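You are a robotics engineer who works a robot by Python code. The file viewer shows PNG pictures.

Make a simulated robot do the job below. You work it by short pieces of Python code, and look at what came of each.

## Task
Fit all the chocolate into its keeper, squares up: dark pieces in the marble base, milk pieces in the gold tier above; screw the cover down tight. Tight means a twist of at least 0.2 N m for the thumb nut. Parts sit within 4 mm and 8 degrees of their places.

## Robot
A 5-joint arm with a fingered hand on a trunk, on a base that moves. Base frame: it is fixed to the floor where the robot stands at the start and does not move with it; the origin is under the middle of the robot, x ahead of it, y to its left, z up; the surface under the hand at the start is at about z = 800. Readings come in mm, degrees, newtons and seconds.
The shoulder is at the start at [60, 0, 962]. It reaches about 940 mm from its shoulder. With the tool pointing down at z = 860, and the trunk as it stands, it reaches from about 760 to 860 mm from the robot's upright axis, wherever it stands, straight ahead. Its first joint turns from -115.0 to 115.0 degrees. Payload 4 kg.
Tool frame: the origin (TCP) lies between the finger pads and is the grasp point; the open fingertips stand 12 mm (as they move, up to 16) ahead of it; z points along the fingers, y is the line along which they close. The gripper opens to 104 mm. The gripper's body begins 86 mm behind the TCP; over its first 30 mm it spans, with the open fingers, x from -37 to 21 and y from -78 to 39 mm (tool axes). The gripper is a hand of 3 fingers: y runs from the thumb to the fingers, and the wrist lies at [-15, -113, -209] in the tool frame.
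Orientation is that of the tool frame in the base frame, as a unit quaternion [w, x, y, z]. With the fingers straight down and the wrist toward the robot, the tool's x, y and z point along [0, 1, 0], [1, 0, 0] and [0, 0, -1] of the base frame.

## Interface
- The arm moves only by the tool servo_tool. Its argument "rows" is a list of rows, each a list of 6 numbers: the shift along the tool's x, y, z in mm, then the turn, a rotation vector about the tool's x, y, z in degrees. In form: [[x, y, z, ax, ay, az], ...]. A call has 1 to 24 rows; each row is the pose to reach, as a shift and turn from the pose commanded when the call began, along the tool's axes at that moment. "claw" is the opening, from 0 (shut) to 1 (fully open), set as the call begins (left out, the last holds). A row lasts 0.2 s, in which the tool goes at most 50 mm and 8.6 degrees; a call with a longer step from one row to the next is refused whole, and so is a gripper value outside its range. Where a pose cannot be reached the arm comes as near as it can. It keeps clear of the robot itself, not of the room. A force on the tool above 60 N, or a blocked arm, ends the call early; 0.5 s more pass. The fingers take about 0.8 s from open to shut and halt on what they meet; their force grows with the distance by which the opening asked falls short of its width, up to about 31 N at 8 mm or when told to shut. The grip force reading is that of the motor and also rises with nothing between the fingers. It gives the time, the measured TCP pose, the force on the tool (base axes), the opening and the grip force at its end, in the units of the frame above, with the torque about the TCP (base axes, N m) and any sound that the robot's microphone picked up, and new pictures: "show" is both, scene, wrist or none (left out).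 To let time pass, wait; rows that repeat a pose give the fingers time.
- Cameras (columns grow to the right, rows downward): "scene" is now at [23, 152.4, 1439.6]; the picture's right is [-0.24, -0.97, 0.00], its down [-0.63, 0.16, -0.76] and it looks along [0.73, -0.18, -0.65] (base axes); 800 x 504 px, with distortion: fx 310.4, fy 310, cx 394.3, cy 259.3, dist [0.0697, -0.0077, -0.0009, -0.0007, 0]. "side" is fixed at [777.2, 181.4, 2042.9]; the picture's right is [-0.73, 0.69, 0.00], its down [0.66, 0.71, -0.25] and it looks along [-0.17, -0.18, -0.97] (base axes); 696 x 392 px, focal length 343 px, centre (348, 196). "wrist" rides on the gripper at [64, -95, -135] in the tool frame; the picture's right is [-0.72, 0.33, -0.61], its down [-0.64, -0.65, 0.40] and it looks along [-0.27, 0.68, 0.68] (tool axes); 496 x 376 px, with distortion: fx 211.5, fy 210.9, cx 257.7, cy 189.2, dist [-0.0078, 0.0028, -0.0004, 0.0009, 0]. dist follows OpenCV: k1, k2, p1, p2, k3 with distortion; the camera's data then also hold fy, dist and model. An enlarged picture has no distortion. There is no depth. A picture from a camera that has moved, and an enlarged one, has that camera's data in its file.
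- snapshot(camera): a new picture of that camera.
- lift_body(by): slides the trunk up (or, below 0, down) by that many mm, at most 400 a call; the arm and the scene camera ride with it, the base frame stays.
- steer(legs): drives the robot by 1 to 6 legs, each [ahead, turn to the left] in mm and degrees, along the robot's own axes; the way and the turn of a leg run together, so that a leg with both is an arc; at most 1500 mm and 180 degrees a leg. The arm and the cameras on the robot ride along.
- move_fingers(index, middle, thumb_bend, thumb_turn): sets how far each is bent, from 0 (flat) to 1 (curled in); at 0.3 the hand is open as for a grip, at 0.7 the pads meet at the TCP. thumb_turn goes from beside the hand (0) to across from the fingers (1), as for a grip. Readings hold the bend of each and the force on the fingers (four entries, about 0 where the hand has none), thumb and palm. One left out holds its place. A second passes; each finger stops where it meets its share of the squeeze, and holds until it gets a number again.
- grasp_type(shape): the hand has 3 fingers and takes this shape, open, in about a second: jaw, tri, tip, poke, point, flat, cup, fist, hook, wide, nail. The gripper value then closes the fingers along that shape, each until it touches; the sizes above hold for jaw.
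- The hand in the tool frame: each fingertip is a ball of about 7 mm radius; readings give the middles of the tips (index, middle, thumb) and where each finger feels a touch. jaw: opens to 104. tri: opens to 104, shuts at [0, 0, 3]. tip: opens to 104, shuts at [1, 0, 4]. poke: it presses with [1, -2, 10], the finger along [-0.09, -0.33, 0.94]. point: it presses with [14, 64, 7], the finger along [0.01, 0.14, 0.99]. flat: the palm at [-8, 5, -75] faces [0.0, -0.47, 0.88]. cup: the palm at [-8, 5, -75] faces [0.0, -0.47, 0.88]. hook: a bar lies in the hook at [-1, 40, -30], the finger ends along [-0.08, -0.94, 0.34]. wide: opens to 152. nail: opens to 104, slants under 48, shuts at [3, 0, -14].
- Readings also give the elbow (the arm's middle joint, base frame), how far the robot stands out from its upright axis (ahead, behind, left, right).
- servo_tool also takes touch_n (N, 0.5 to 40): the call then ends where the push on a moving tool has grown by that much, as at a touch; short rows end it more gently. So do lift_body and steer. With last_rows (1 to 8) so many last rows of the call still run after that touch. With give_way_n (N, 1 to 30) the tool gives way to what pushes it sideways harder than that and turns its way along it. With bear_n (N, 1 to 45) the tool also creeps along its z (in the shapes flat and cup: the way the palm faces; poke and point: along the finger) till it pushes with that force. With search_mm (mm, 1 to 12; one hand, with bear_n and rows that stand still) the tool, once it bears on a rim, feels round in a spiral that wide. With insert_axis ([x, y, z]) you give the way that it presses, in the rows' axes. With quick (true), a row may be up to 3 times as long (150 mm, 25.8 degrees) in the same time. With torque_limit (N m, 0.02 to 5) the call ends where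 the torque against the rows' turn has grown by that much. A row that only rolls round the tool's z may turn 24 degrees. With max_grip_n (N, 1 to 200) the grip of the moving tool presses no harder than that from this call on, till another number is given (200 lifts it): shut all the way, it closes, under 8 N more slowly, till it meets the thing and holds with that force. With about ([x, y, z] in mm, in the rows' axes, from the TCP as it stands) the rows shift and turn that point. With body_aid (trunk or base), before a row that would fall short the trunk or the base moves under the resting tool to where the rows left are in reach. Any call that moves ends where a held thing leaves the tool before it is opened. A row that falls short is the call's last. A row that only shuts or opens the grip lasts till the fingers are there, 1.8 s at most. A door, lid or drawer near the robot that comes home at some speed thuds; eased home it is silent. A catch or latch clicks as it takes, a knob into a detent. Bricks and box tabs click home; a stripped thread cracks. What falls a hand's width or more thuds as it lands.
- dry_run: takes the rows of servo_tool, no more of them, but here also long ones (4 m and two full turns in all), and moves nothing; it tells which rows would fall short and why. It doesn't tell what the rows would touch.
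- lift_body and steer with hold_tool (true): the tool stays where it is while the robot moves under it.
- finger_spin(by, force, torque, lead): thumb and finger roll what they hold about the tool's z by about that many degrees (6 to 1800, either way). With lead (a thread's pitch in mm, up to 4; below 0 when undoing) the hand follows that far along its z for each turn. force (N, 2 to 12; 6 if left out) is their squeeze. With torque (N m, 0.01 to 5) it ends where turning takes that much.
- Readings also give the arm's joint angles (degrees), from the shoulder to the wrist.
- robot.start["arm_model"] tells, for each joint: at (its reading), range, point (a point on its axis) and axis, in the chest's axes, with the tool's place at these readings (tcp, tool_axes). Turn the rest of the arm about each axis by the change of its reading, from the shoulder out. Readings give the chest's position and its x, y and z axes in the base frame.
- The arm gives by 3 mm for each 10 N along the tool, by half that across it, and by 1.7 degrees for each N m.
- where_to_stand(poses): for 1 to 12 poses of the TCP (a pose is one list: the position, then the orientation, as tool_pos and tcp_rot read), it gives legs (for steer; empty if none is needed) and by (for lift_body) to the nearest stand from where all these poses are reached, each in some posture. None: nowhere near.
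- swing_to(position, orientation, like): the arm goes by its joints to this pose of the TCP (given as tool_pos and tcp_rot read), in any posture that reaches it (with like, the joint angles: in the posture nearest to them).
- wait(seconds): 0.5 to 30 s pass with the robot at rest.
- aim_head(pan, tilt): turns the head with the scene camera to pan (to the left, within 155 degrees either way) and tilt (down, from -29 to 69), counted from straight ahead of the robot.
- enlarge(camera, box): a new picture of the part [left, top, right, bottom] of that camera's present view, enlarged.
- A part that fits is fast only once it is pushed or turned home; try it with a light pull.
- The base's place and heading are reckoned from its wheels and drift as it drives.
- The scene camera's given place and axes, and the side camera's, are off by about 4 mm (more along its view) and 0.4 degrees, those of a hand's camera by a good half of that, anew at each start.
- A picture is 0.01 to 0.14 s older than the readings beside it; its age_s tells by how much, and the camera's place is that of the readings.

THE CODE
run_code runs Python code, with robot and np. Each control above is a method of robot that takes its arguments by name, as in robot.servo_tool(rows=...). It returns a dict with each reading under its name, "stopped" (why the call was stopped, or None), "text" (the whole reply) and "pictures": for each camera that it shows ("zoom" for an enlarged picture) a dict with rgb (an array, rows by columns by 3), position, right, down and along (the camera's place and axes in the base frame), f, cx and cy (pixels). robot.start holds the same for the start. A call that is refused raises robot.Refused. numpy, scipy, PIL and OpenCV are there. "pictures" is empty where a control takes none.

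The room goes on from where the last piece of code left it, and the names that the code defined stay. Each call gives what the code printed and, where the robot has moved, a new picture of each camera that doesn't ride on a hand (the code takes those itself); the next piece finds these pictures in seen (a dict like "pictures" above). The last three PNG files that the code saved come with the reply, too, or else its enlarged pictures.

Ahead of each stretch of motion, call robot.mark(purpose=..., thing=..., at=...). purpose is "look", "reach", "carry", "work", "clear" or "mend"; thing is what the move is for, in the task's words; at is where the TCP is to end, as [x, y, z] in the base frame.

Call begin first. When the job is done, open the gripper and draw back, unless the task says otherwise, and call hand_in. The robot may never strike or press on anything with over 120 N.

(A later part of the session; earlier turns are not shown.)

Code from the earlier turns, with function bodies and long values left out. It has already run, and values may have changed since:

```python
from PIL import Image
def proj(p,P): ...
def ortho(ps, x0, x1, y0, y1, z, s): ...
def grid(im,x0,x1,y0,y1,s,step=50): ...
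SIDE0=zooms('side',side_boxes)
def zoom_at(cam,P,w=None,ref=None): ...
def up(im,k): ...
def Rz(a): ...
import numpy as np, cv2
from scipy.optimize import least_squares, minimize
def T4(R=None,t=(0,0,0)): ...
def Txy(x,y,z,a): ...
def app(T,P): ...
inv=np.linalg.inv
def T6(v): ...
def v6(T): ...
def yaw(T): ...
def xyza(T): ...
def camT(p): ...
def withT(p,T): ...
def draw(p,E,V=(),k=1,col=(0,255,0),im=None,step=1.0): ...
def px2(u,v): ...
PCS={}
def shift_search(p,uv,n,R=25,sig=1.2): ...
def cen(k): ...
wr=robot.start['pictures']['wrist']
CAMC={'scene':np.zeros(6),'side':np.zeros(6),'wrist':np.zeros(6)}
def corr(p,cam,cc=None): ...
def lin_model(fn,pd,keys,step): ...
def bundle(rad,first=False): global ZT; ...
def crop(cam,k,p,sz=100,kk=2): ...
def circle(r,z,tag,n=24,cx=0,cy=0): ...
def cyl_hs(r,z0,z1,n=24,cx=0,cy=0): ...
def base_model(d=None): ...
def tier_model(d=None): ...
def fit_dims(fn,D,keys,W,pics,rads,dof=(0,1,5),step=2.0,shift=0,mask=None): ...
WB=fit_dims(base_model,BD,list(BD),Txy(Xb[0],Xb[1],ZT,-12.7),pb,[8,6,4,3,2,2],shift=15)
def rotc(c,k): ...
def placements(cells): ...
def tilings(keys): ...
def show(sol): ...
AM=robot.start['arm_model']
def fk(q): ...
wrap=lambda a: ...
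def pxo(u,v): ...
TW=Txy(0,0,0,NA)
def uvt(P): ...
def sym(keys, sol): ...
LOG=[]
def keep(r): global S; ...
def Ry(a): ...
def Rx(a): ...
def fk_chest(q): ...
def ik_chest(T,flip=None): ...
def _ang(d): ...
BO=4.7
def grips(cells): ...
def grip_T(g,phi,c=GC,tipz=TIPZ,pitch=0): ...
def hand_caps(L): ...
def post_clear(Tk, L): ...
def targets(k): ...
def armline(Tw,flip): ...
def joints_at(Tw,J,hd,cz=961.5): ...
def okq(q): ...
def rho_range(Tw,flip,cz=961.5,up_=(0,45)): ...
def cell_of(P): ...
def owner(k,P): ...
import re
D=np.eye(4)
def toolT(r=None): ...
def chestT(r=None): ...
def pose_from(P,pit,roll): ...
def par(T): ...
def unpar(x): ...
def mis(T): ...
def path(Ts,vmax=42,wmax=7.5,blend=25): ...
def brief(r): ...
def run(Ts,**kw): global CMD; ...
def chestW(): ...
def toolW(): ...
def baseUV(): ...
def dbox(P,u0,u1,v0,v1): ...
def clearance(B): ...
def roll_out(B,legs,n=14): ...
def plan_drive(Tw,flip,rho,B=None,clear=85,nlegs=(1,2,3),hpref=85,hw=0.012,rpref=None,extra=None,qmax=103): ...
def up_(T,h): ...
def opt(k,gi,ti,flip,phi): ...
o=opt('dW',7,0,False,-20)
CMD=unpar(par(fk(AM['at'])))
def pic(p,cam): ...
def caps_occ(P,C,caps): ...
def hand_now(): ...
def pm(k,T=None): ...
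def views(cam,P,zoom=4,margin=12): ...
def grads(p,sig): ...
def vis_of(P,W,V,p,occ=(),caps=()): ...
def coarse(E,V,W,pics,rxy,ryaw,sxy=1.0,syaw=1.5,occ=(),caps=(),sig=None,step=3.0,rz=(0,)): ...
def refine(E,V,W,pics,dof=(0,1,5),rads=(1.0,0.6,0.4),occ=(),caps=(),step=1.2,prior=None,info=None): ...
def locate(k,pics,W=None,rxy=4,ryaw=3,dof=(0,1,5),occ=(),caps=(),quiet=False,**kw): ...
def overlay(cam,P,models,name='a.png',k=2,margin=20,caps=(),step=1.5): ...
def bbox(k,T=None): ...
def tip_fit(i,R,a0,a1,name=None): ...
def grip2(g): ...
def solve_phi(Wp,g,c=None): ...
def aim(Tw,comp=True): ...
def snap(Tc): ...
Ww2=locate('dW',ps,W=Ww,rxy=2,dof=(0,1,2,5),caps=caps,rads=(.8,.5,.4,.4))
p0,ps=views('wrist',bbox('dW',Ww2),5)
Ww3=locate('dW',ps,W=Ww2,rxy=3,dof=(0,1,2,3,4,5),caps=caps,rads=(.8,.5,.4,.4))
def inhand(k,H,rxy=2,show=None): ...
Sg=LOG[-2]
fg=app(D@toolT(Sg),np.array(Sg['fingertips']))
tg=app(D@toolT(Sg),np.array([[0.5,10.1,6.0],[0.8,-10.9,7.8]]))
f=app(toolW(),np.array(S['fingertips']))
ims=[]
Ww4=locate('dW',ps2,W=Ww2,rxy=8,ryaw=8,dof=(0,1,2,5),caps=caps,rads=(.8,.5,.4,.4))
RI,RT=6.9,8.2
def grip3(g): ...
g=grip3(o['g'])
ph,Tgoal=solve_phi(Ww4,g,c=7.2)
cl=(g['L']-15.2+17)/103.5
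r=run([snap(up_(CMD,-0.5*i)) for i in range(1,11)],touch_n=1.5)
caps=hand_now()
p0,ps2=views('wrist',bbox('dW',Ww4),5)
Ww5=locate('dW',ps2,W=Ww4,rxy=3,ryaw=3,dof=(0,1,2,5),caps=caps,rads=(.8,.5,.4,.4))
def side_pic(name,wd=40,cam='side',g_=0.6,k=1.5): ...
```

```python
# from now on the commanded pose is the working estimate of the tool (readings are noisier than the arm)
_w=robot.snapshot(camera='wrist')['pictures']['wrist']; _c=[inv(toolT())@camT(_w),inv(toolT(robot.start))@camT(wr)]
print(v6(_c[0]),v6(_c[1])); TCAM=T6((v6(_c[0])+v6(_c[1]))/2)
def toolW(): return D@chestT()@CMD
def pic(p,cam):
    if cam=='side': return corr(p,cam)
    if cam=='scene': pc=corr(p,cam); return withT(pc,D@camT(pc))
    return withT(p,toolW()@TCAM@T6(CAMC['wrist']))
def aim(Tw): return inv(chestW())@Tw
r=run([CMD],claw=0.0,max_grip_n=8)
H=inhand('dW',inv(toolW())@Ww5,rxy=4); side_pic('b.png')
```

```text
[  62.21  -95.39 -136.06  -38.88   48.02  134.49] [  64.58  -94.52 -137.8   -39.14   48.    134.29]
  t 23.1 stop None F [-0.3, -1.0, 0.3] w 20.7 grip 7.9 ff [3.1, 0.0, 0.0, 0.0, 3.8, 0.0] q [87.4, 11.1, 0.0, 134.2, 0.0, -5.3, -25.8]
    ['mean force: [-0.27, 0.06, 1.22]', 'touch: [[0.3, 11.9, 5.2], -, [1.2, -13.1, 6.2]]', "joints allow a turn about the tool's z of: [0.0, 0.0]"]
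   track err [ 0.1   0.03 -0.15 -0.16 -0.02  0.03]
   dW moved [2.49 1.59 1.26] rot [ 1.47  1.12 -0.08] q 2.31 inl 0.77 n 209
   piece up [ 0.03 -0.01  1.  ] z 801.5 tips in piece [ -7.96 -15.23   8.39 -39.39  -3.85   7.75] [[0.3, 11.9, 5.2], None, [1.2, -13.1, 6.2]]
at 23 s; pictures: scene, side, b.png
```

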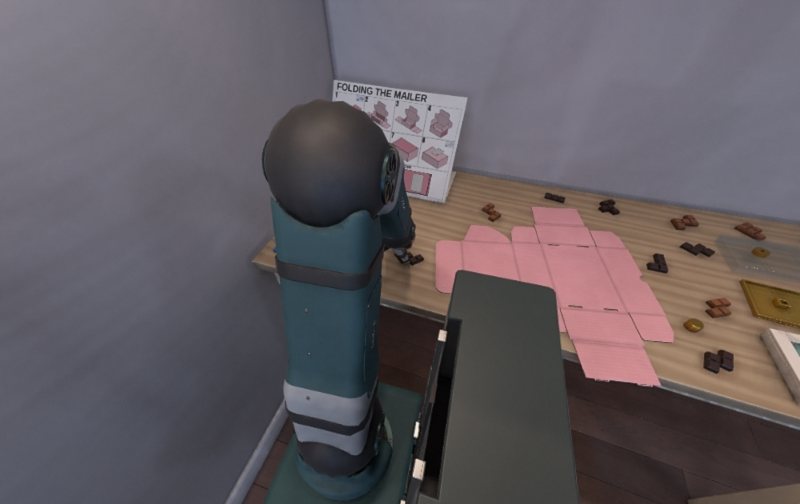

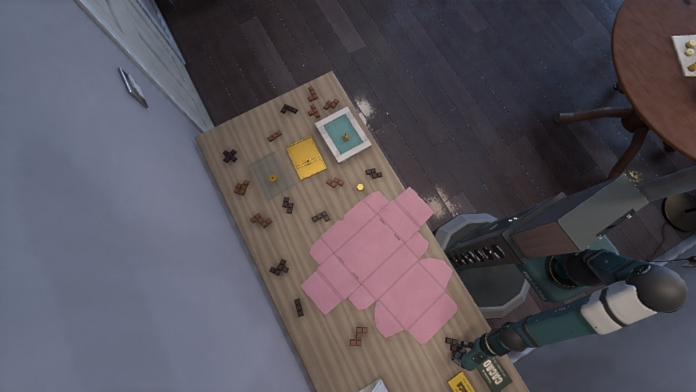

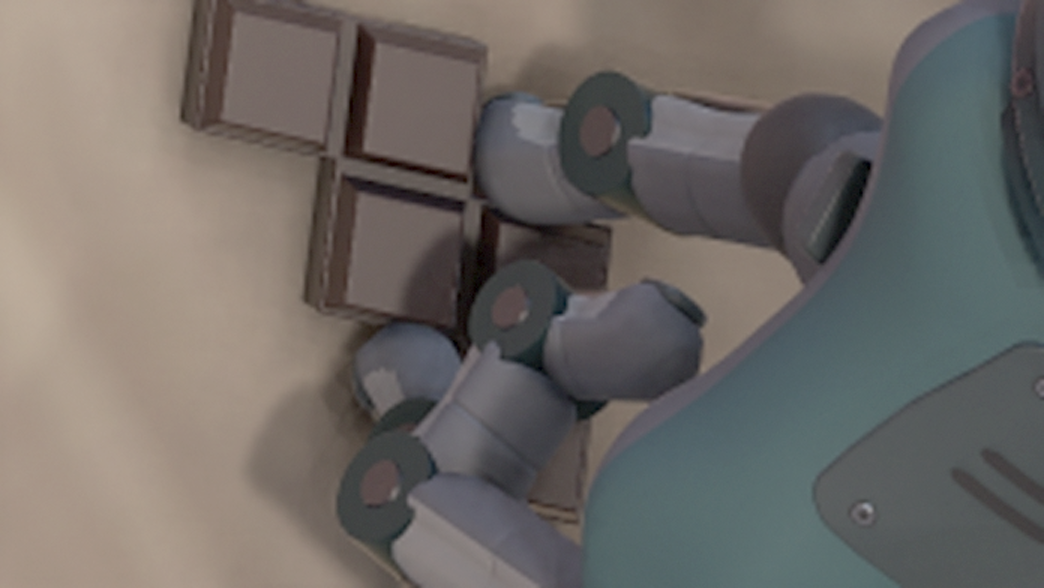

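```python
Tc0=inv(chestT(robot.start)@unpar(par(fk(AM['at']))))@camT(wr); print(v6(Tc0))
TCAM=T4(Tc0[:3,:3],Tc0[:3,3]); CAL=[]
def keep(r):
    global S,TM
    S=r; LOG.append({k:v for k,v in r.items() if k!='pictures'})
    w=r['pictures'].get('wrist') or robot.snapshot(camera='wrist')['pictures']['wrist']
    TM=camT(w)@inv(TCAM); CAL.append((camT(w),toolT(r))); return r
def toolW(): return D@TM
def pic(p,cam):
    pc=corr(p,cam); return pc if cam=='side' else withT(pc,D@camT(pc))
def measC(): return inv(chestT())@TM
def aim(Tw,comp=True):
    Td=inv(chestW())@Tw
    if comp:
        M=measC(); Td=T4(CMD[:3,:3]@M[:3,:3].T@Td[:3,:3],Td[:3,3]+CMD[:3,3]-M[:3,3])
    return Td
def run(Ts,quiet=False,**kw):
    global CMD
    for T in Ts:
        q,_=ik_chest(T); assert q is not None and abs(q[0])<111 and -17<q[1]<154 and 3<q[3]<146 and abs(q[5])<114.5 and abs(q[6])<171.5,q
    for i in range(0,len(Ts),24):
        ch=Ts[i:i+24]; rows=[[round(float(a),3) for a in v6(inv(CMD)@T)] for T in ch]
        r=keep(robot.servo_tool(rows=rows,**kw))
        if r['stopped']:
            CMD=measC(); break
        CMD=ch[-1]
    if not quiet:
        brief(r); print('   track err (world)',(chestW()[:3,:3]@(measC()[:3,3]-CMD[:3,3])),v6(inv(CMD)@measC())[3:])
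    return r
def brief(r):
    print('  t',r['time_s'],'stop',r['stopped'],'F',r.get('mean force') or r['force'],'w',r['width'],'grip',r['finger_force'],'ff',r['finger forces'],'q',r['joint angles'],'touch',r.get('touch'))
    extra=[l for l in r['text'].split('\n') if l and not re.match(r'(time_s|tool_pos|tcp_rot|force|torque|width|finger_force|shape|bend|finger forces|fingertips|joint angles|elbow|trunk travel|robot x|stands out|chest|head pan|touch|mean force|joints allow|stopped)',l)]
    if extra: print('   ',extra)
keep(S); print(v6(inv(CMD)@measC()))
H=inhand('dW',H,rxy=3)
robot.mark(purpose='carry',thing='dark W piece',at=[float(a) for a in (WB@targets('dW')[0]@inv(H))[:3,3]])
r=run(path([CMD,snap(up_(CMD,12))],vmax=8))
H=inhand('dW',H,show='a.png'); side_pic('b.png')
```

```text
[  62.66  -93.36 -136.83  -38.92   47.91  134.35]
[-0.23 -1.99  0.68 -0.09  0.1   0.1 ]
   dW moved [ 1.83 -0.45 -0.25] rot [-0.14  0.02  0.19] q 2.27 inl 0.77 n 209
   piece up [ 0.03 -0.01  1.  ] z 800.65 tips in piece [ -9.2  -13.87   8.6  -40.6   -2.39   7.97] [[0.3, 11.9, 5.2], None, [1.2, -13.1, 6.2]]
  t 24.2 stop None F [0.0, 0.4, 0.5] w 18.8 grip 4.1 ff [3.6, 0.0, 0.0, 0.0, 3.7, 0.0] q [87.5, 9.4, 0.0, 133.9, 0.0, -3.3, -25.8] touch [[1.6, 12.1, 4.6], None, [0.8, -12.0, 5.6]]
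   track err (world) [-2.94 -0.35 -1.59] [-0.06  0.06 -0.03]
   dW moved [-0.23  0.22 -1.03] rot [-0.15 -0.61 -0.88] q 2.06 inl 0.82 n 203
   piece up [ 0.02 -0.01  1.  ] z 810.64 tips in piece [-10.38 -13.3    7.85 -39.98  -1.88   9.25] [[1.6, 12.1, 4.6], None, [0.8, -12.0, 5.6]]
at 24 s; pictures: scene, side, a.png, b.png
```

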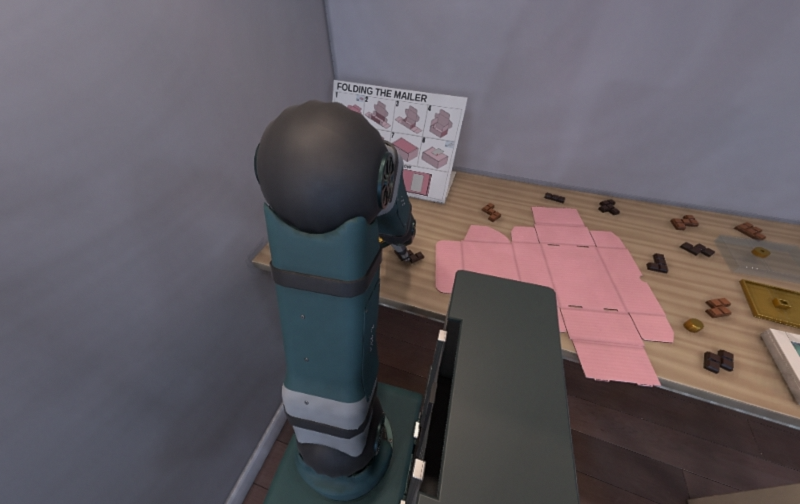

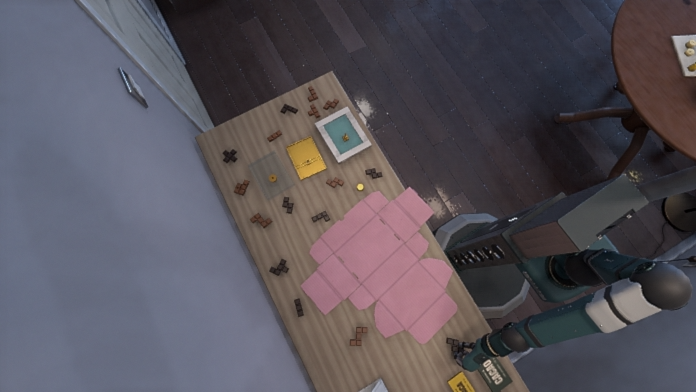

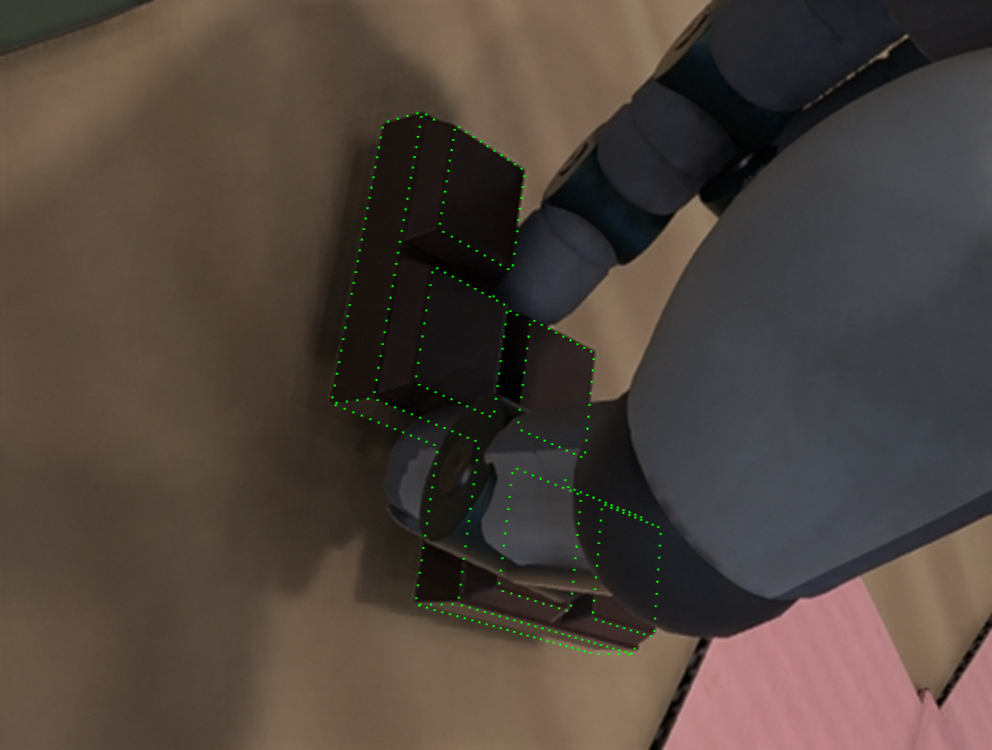

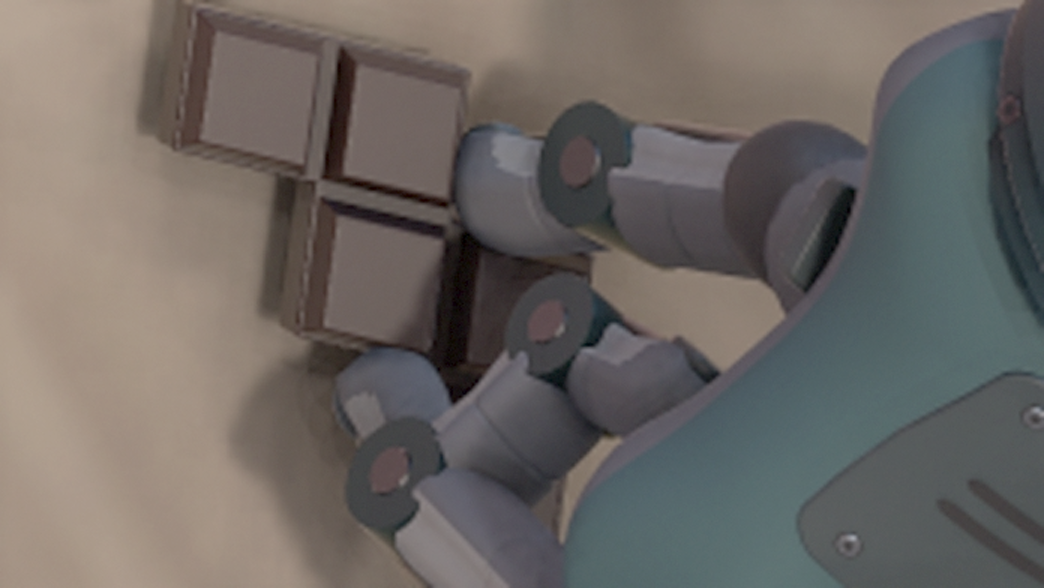

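```python
r=keep(robot.wait(seconds=2.0)); brief(r); print(r['fingertips'])
H1=inhand('dW',H)
Wp=toolW()@H1; f=app(toolW(),np.array(S['fingertips'])); mid=(f[0]+f[2])/2
ps_=pic(zoom_at('side',mid,50),'side'); pc_=pic(zoom_at('scene',mid,60),'scene'); pw_=pic(zoom_at('wrist',mid,125),'wrist')
caps=hand_now()
Ws=locate('dW',[ps_],W=Wp,rxy=5,ryaw=0.1,dof=(0,1),caps=caps); Wc=locate('dW',[pc_],W=Wp,rxy=5,ryaw=0.1,dof=(0,1),caps=caps)
for nm,p,W_,kk in (('a.png',ps_,Ws,2),('b.png',pc_,Wc,2),('c.png',pw_,Wp,3)):
    im=draw(p,*pm('dW',W_),kk,step=2); im=(255*(im/255.)**0.6).astype(np.uint8)
    for c,R in (((-4.4,-15.6,8.5),6.9),((-36.9,-3.1,9.6),8.2)):
        uv,z=proj(p,app(W_,c)); cv2.circle(im,tuple((uv*kk+kk/2).astype(int)),int(R*p['f']/z*kk),(255,255,0),1,cv2.LINE_AA)
    Image.fromarray(im).save(nm)
print([v6(inv(t)@c) for c,t in CAL])
```

```text
t 26.2 stop None F [-0.16, -0.02, -0.37] w 18.3 grip 3.7 ff [3.4, 0.0, 0.0, 0.0, 3.5, 0.0] q [87.5, 9.4, 0.0, 133.9, 0.0, -3.3, -25.8] touch [[0.6, 12.3, 6.0], None, [1.0, -11.6, 6.1]]
[[0.9, 15.6, 4.0], [-7.7, -3.7, -55.6], [-0.1, -16.1, 2.3]]
   dW moved [ 0.11 -0.03 -0.1 ] rot [ 0.04  0.38 -0.06] q 2.23 inl 0.77 n 204
   piece up [ 0.02 -0.01  1.  ] z 810.44 tips in piece [-10.47 -13.2    8.03 -40.09  -1.8    9.24] [[0.6, 12.3, 6.0], None, [1.0, -11.6, 6.1]]
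   dW moved [-3.74 -2.16  0.07] rot [ 0.   0.  -0.1] q 2.05 inl 0.37 n 355
   dW moved [ 1.68 -0.04 -0.04] rot [ 0.   0.  -0.1] q 2.87 inl 0.60 n 183
[array([  62.18,  -95.13, -136.25,  -38.81,   47.87,  134.5 ]), array([  62.26,  -97.02, -135.24,  -38.78,   47.87,  134.36]), array([  62.24,  -96.92, -135.23,  -38.78,   47.87,  134.35])]
at 26 s; pictures: scene, side, a.png, b.png, c.png
```

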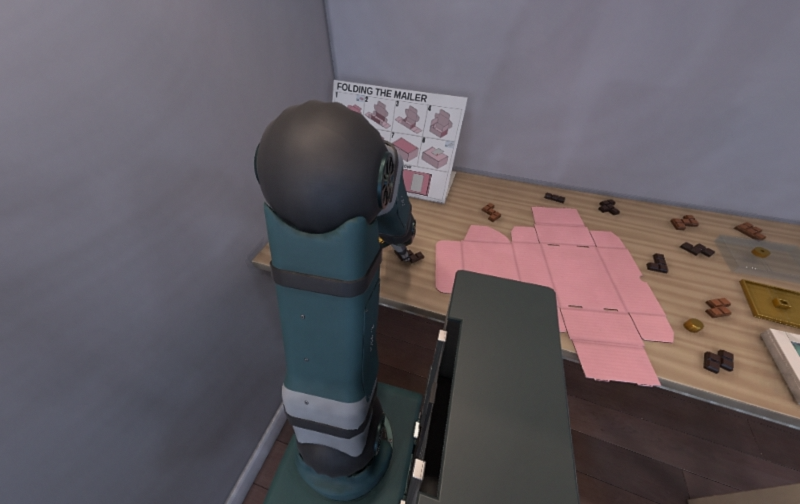

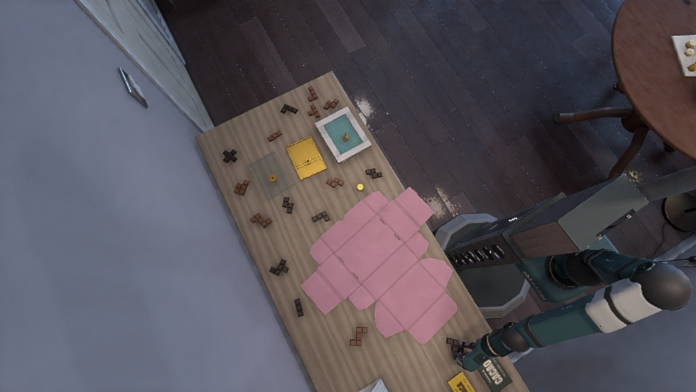

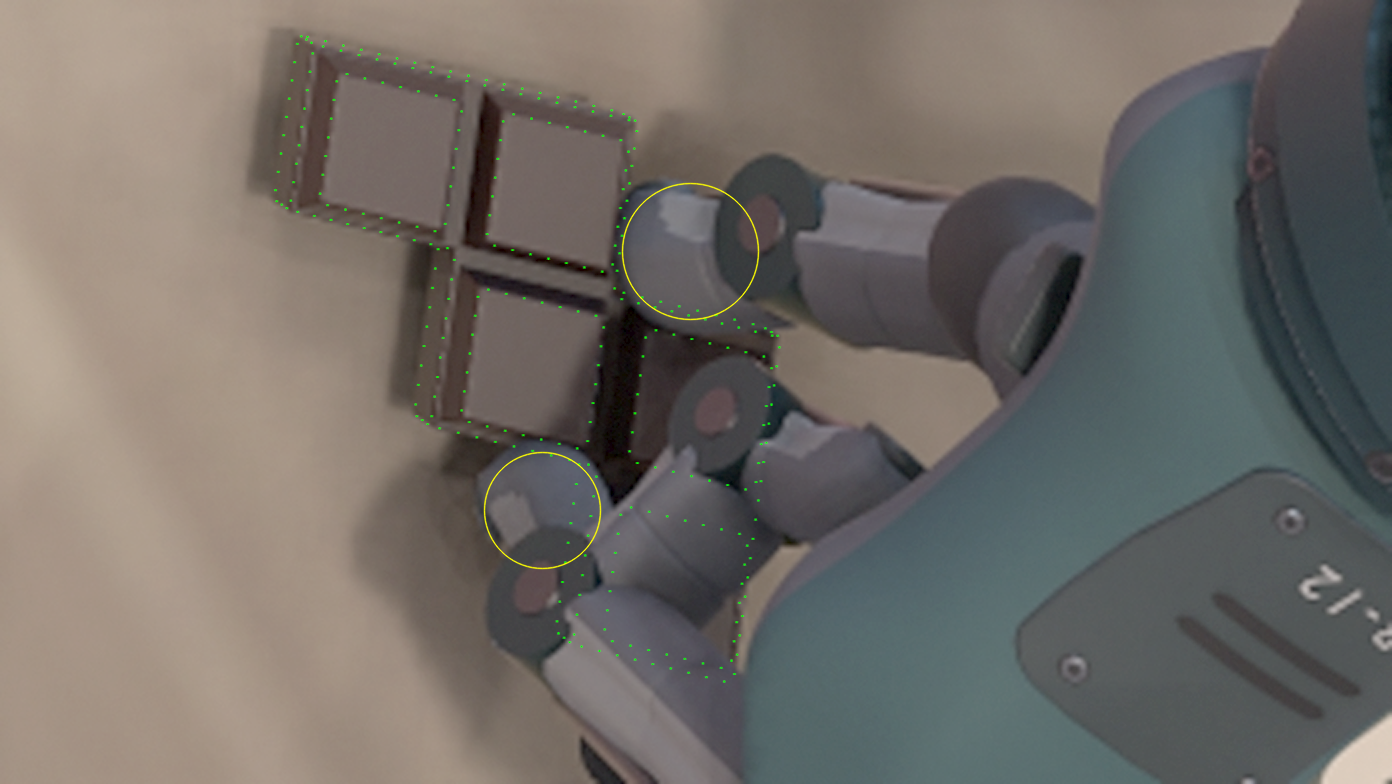

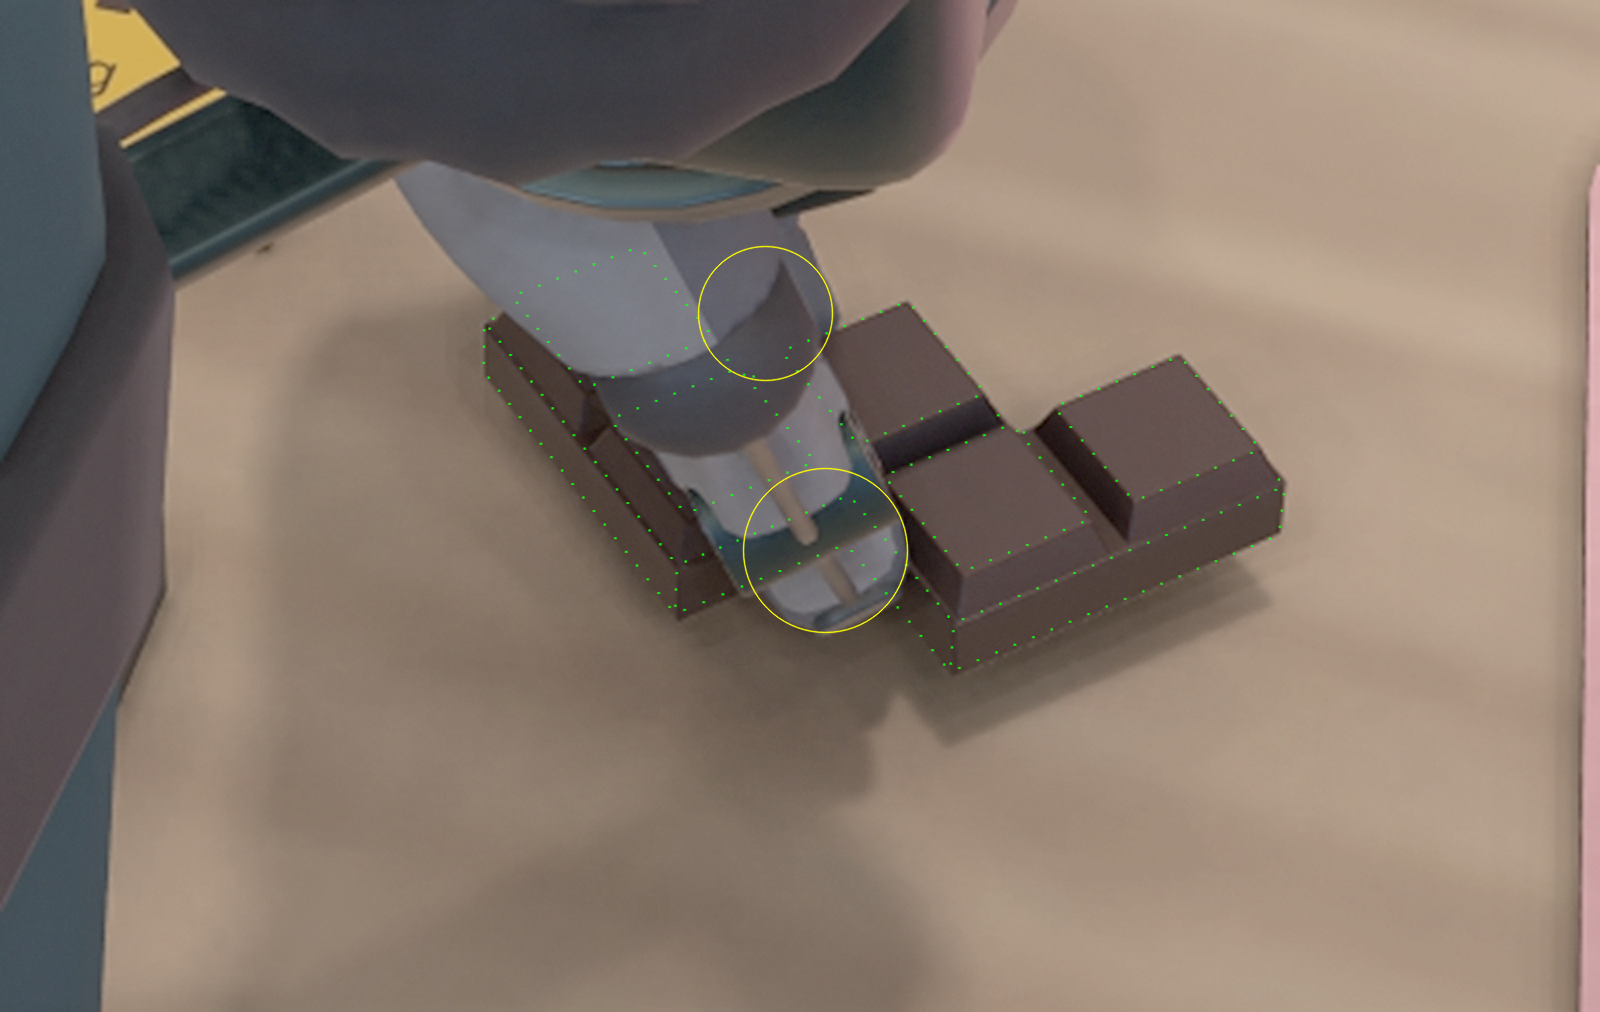

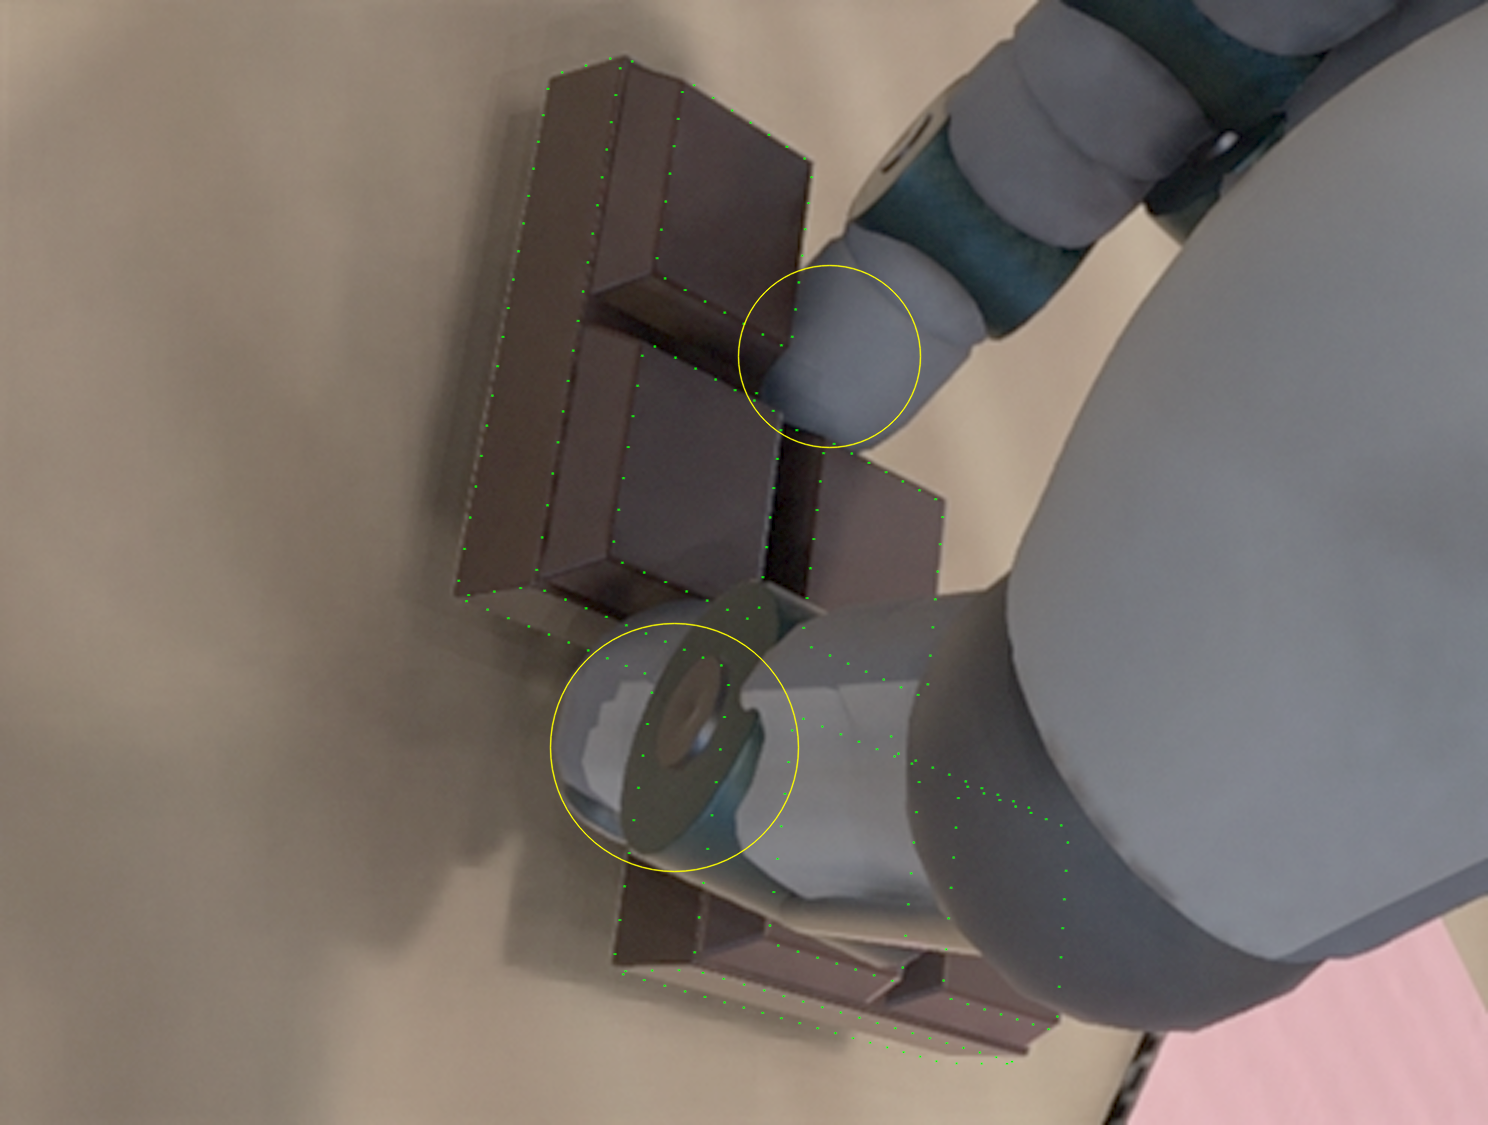

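```python
# true tool: tips' midpoint as seen against the held piece
Ttool_in_piece=inv(H1); m_read=np.array([0.4,-0.2,3.2]); m_true=np.array([(-5.4-35.6)/2,(-15.0-3.4)/2,10.3])
dlt=app(H1,m_true)-m_read; print('tool shift',dlt, 'new cam in tool',(T4(None,-dlt)@TCAM)[:3,3])
TCAM=T4(None,-dlt)@TCAM; H1=T4(None,-dlt)@H1; keep(S); print(v6(inv(CMD)@measC()),v6(inv(toolT())@TM))
def hand_tool():
    y=(S['width']+13.5)/2 if S['finger_force']>1.5 else (S['width']+14.5)/2
    i=np.array([0.5,y,3.8]); t=np.array([0,-y,2.7])
    return [(i,i+[0,8,-8],7.8),(i+[0,9,-10],(3,0.5*y+27,-38),10),((3,0.5*y+27,-38),(6,30,-75),12),
       (t,t+[0,-6,-13],9.3),(t+[0,-6,-14],(-1,-0.25*y-19,-42),10),((-1,-0.25*y-19,-42),(-1,-0.25*y-19,-43),12),((-1,-0.15*y-21,-58),(-2,-28,-80),17),
       ((-8,25,-85),(-12,-50,-150),30),((-12,-50,-150),(-15,-113,-209),45)]
def hand_now():
    T=toolW(); return [(app(T,a),app(T,b),r) for a,b,r in hand_tool()]
def mask_pic(p,caps,k=2):
    Hh,Ww_=p['rgb'].shape[:2]; u,v=np.meshgrid(np.arange(0,Ww_,2),np.arange(0,Hh,2))
    d=((u-p['cx'])/p['f'])[...,None]*p['right']+((v-p['cy'])/p['f'])[...,None]*p['down']+p['along']
    m=caps_occ((p['position']+d*400).reshape(-1,3),p['position'],caps).reshape(u.shape).astype(np.uint8)
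    im=(255*(up(p['rgb'],k)/255.)**0.6).astype(np.uint8); cs,_=cv2.findContours(cv2.resize(m,im.shape[1::-1],interpolation=0),cv2.RETR_LIST,cv2.CHAIN_APPROX_NONE)
    cv2.drawContours(im,cs,-1,(255,0,0),1); return im
H2=inhand('dW',H1); H2=inhand('dW',H2,rxy=0)
pw_=pic(zoom_at('wrist',mid,140),'wrist'); Image.fromarray(draw(pw_,*pm('dW',toolW()@H2),3,im=mask_pic(pw_,hand_now(),3),step=2)).save('a.png')
def level(H):
    """in-hand pose with the piece's small tilt taken out (as it hangs now)"""
    W=toolW()@H; return H
Wt=WB@targets('dW')[0]; Tpl=Wt@inv(H2); print(np.degrees(np.arctan2(*armline(inv(TW)@Tpl,False)[1][::-1])))
pl=plan_drive(Tpl,False,(450,620),nlegs=(1,))
```

```text
tool shift [-0.26  5.06 -1.59] new cam in tool [  62.92  -98.42 -135.24]
[ 0.47  2.11 -0.05 -0.07  0.05 -0.03] [-0.41  1.4   0.21  0.07  0.07 -0.06]
   dW moved [ 0.52 -0.13 -0.38] rot [-0.16 -0.56  0.53] q 1.88 inl 0.83 n 316
   piece up [ 0.01 -0.01  1.  ] z 810.07 tips in piece [ -6.04 -14.64   9.93 -35.54  -2.97  11.46] [[0.6, 12.3, 6.0], None, [1.0, -11.6, 6.1]]
   dW moved [-0.01  0.01  0.02] rot [-0.02 -0.    0.  ] q 0.00 inl 0.83 n 315
   piece up [ 0.01 -0.01  1.  ] z 810.09 tips in piece [ -6.03 -14.65   9.91 -35.53  -2.99  11.44] [[0.6, 12.3, 6.0], None, [1.0, -11.6, 6.1]]
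47.75966783181186
legs [[-1328.4, -16.67]] end [ -73. -691.   77.] rho 583 q1 29 az 47.8 clear 85 cost 6.6
at 26 s; pictures: a.png
```

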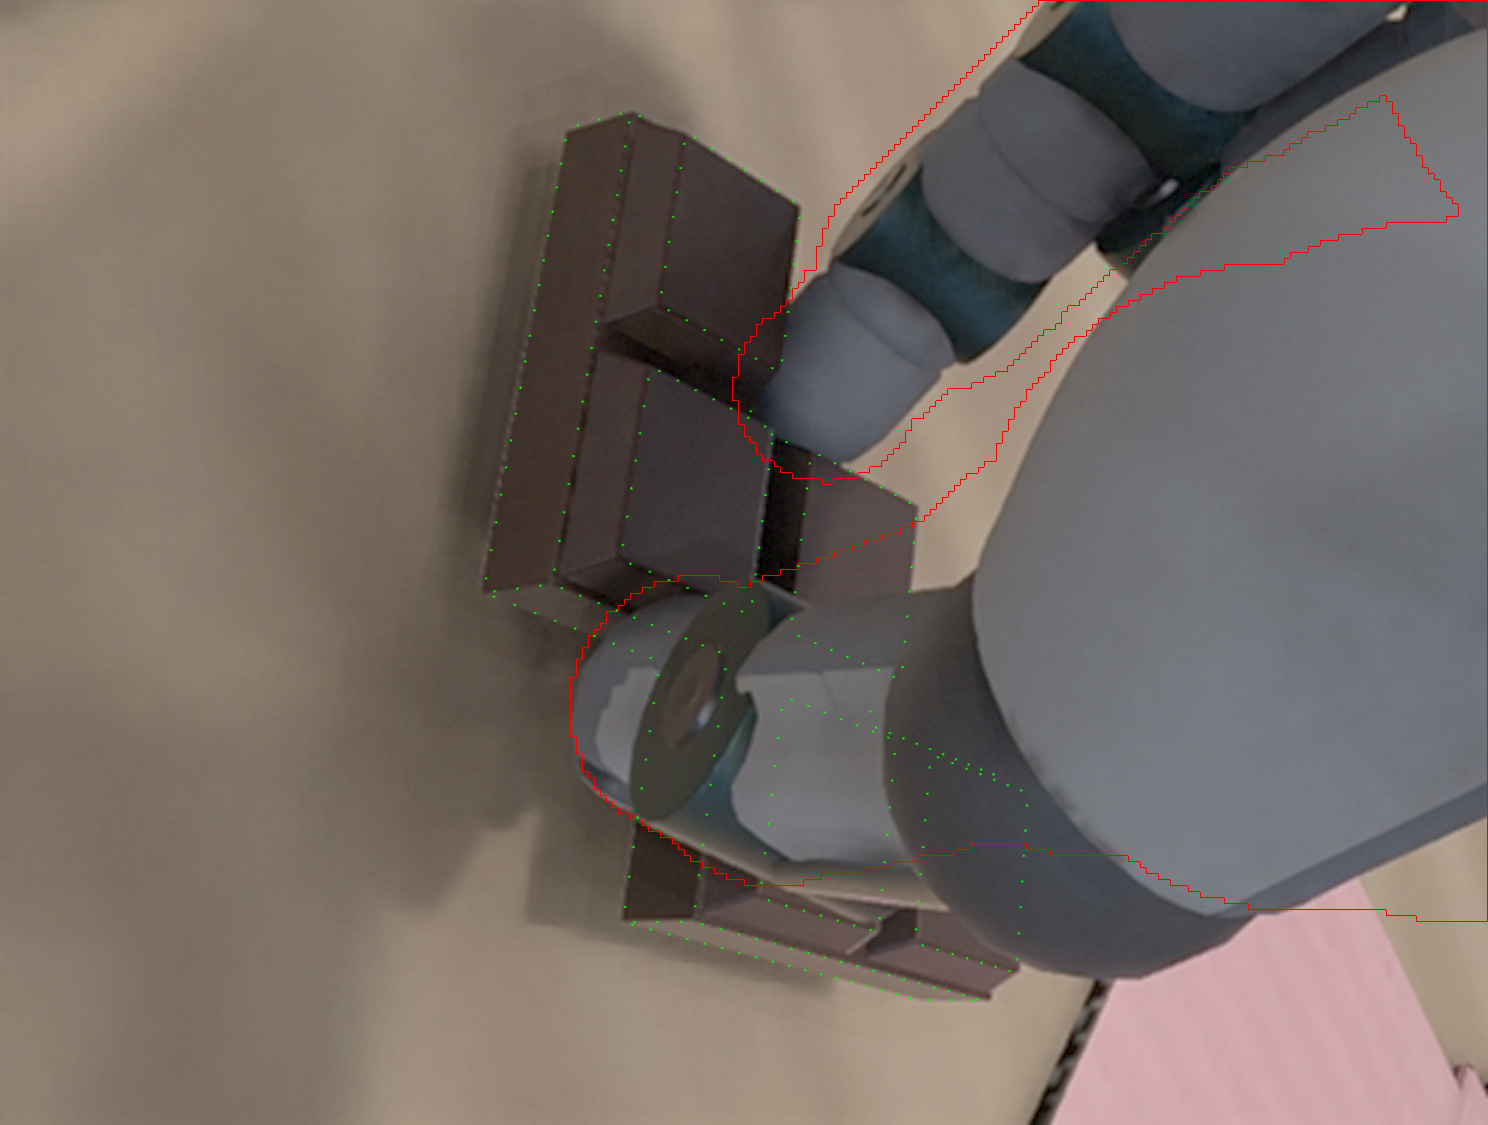

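```python
def hand_tool():
    y=(S['width']+13.5)/2 if S['finger_force']>1.5 else (S['width']+14.5)/2
    i=np.array([0.5,y,3.8]); t=np.array([0,-y,2.7])
    return [(i,i+[0,8,-8],7.5),(i+[0,9,-10],(3,0.5*y+27,-38),9.5),((3,0.5*y+27,-38),(6,30,-75),12),
       (t,t+[0,-6,-13],9.3),(t+[0,-6,-14],(-1,-0.25*y-24,-42),9.5),((-1,-0.25*y-24,-42),(-1,-0.25*y-24,-43),12),((-1,-0.15*y-24,-58),(-2,-28,-80),18),
       ((-8,25,-85),(-12,-50,-150),30),((-12,-50,-150),(-15,-113,-209),45)]
D=T4(None,(-4.2,-2.85,0)); H=H2
def steer(legs,**kw):
    r=keep(robot.steer(legs=[[float(a),float(b)] for a,b in legs],**kw)); brief(r); print('   base',baseUV(),'track',(measC()[:3,3]-CMD[:3,3])); return r
def tcp_track(P,Tc): return np.array([app(Txy(b[0],b[1],chestT()[2,3],b[2]),Tc[:3,3]) for b in P])
x=par(CMD); x[0]+=25; x[2]=905-chestT()[2,3]
l1=[[-620,-12]]; P1=roll_out(baseUV(),l1); print(clearance(P1).min(),tcp_track(P1,unpar(x))[::4].round(0))
pl=plan_drive(Tpl,False,(450,620),B=P1[-1],nlegs=(1,))
Tpre=snap(inv(pl['C'])@up_(Tpl,75)); print(tcp_track(pl['P'],Tpre)[::3].round(0))
r=run(path([CMD,snap(up_(CMD,25)),unpar(x)],vmax=30))
if not r['stopped']: r=steer(l1)
H=inhand('dW',H)
```

```text
133.82706978734348 [[510. 733. 905.]
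 [521. 527. 905.]
 [520. 321. 905.]
 [507. 116. 905.]]
legs [[-667.1, 11.06]] end [ -27. -659.   93.] rho 538 q1 45 az 47.8 clear 108 cost 4.0
[[550. 460. 909.]
 [512. 340. 909.]
 [480. 219. 909.]
 [453.  97. 909.]
 [430. -27. 909.]]
  t 27.7 stop None F [0.6, -0.2, -0.1] w 18.3 grip 4.0 ff [3.3, 0.1, 0.1, 0.0, 3.5, 0.0] q [87.4, 3.3, 0.0, 124.7, 0.0, 12.0, -25.7] touch [[0.7, 13.2, 5.9], None, [0.7, -12.0, 6.2]]
   track err (world) [ 2.39  1.29 -0.45] [-0.07  0.08 -0.08]
  t 31.0 stop None F [-0.1, 0.2, -0.3] w 16.1 grip 3.1 ff [3.2, 0.0, 0.0, 0.2, 3.7, 0.0] q [87.4, 3.3, 0.0, 124.8, 0.0, 11.9, -25.7] touch [[0.2, 10.9, 6.1], None, [0.4, -11.3, 5.6]]
   base [ 5.57  5.28 81.45] track [ 1.   -4.16  0.33]
   dW moved [-0.03 -0.74 -0.57] rot [-2.03  2.35  0.97] q 1.59 inl 0.87 n 310
   piece up [0.04 0.03 1.  ] z 889.68 tips in piece [ -6.38 -13.99  12.13 -36.35  -4.17  11.74] [[0.2, 10.9, 6.1], None, [0.4, -11.3, 5.6]]
at 31 s; pictures: scene, side, 301_zoom.png, 302_zoom.png
```

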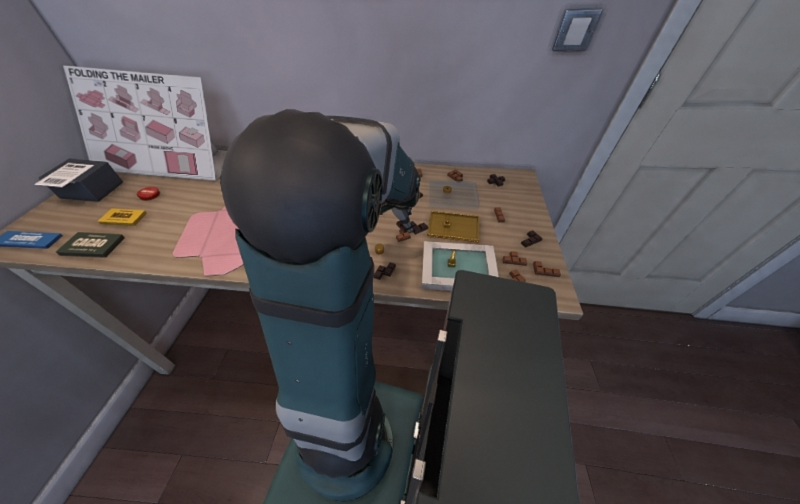

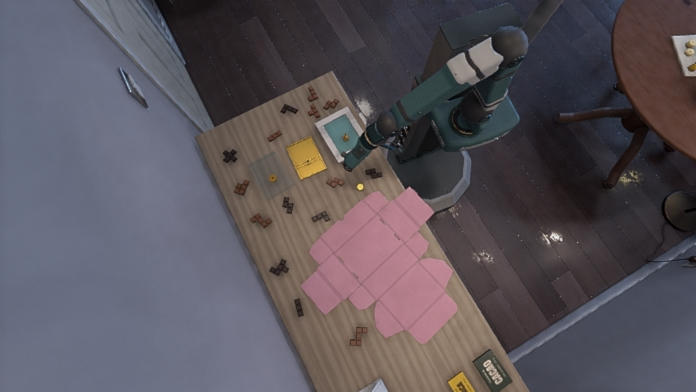

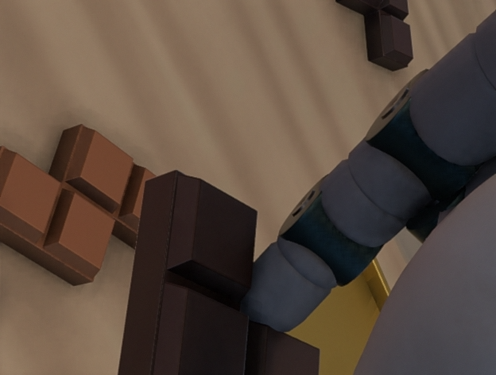

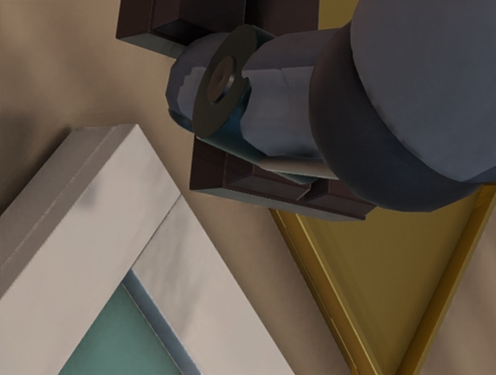

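```python
def relocalize(keys,cam='scene',rxy=9):
    global D
    A=[];B=[]
    for k in keys:
        p0,ps=views(cam,bbox(k),6)
        if not ps: continue
        E,V=pm(k); W,q=coarse(E,V,PCS[k]['T'],ps,rxy,2,1.5,2.0); W,q=coarse(E,V,W,ps,2,1,0.5,1.0); inf={}; W=refine(E,V,W,ps,info=inf)
        c=np.r_[np.mean(PCS[k]['cells'],0)*20,6]; d=app(W,c)-cen(k); print('  ',k,d[:2],round(wrap(yaw(W)-yaw(PCS[k]['T'])),2),'q %.2f inl %.2f'%(q,inf['inl']))
        if inf['inl']>0.42 and q>1.25: A.append(app(W,c)[:2]); B.append(cen(k)[:2])
    A=np.array(A);B=np.array(B); c=B.mean(0)
    f=lambda x:np.r_[((A-c)@Rz(x[2])[:2,:2].T+c+x[:2]-B).ravel(),x[2]*0.7]
    s=least_squares(f,np.r_[np.median(B-A,0),0],loss='cauchy',f_scale=0.6); x=s.x
    D=T4(None,np.r_[c+x[:2],0])@T4(Rz(x[2]))@T4(None,np.r_[-c,0])@D; print('  drift step',x,'n',len(A),'res',np.abs(s.fun[:-1]).max().round(2),'D',xyza(D))
relocalize(['dS2','mI','dX','dL2','mT','mL'])
MAP0=[corr(p,'side') for p in SIDE0]
def mapview(polys,box=(380,800,-300,250),name='a.png',s=2.5):
    x0,x1,y0,y1=box; im=grid(ortho(MAP0,x0,x1,y0,y1,806,s),x0,x1,y0,y1,s)
    for k,T,col in polys:
        for i,j in PCS[k]['cells']:
            q=app(T,[[i*20+a,j*20+b,0] for a,b in((-10,-10),(10,-10),(10,10),(-10,10))]); cv2.polylines(im,[np.stack([(y1-q[:,1])*s,(x1-q[:,0])*s],1).astype(np.int32)],True,col,1)
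    Image.fromarray(im).save(name)
Wn=toolW()@H; c=np.r_[np.mean(PCS['dW']['cells'],0)*20,0]; print(uvt(app(Wn,c)),par(CMD))
cands=[]
for dr,da in ((0,0),(160,2),(25,-2)):
    x=par(CMD); x[0]+=dr; x[1]+=da; cands.append(('dW',chestW()@unpar(x)@H,(0,255,0) if dr==0 else (255,255,0)))
mapview(cands)
```

```text
dS2 [-1.48  1.26] 0.15 q 1.73 inl 0.61
   mI [-0.66  2.01] 0.08 q 1.69 inl 0.84
   dX [-0.65  2.48] 0.14 q 1.49 inl 0.51
   dL2 [-0.34  1.76] 0.26 q 1.72 inl 0.70
   mT [-0.62  1.41] 0.27 q 1.65 inl 0.72
   mL [-0.38  1.41] 0.17 q 1.76 inl 0.89
  drift step [ 0.68 -1.73 -0.15] n 6 res 0.23 D [-2.54 -3.22  0.   -0.15]
[500.91   1.59] [481.84 -87.77 -58.   140.01 -25.87]
at 31 s; pictures: a.png
```

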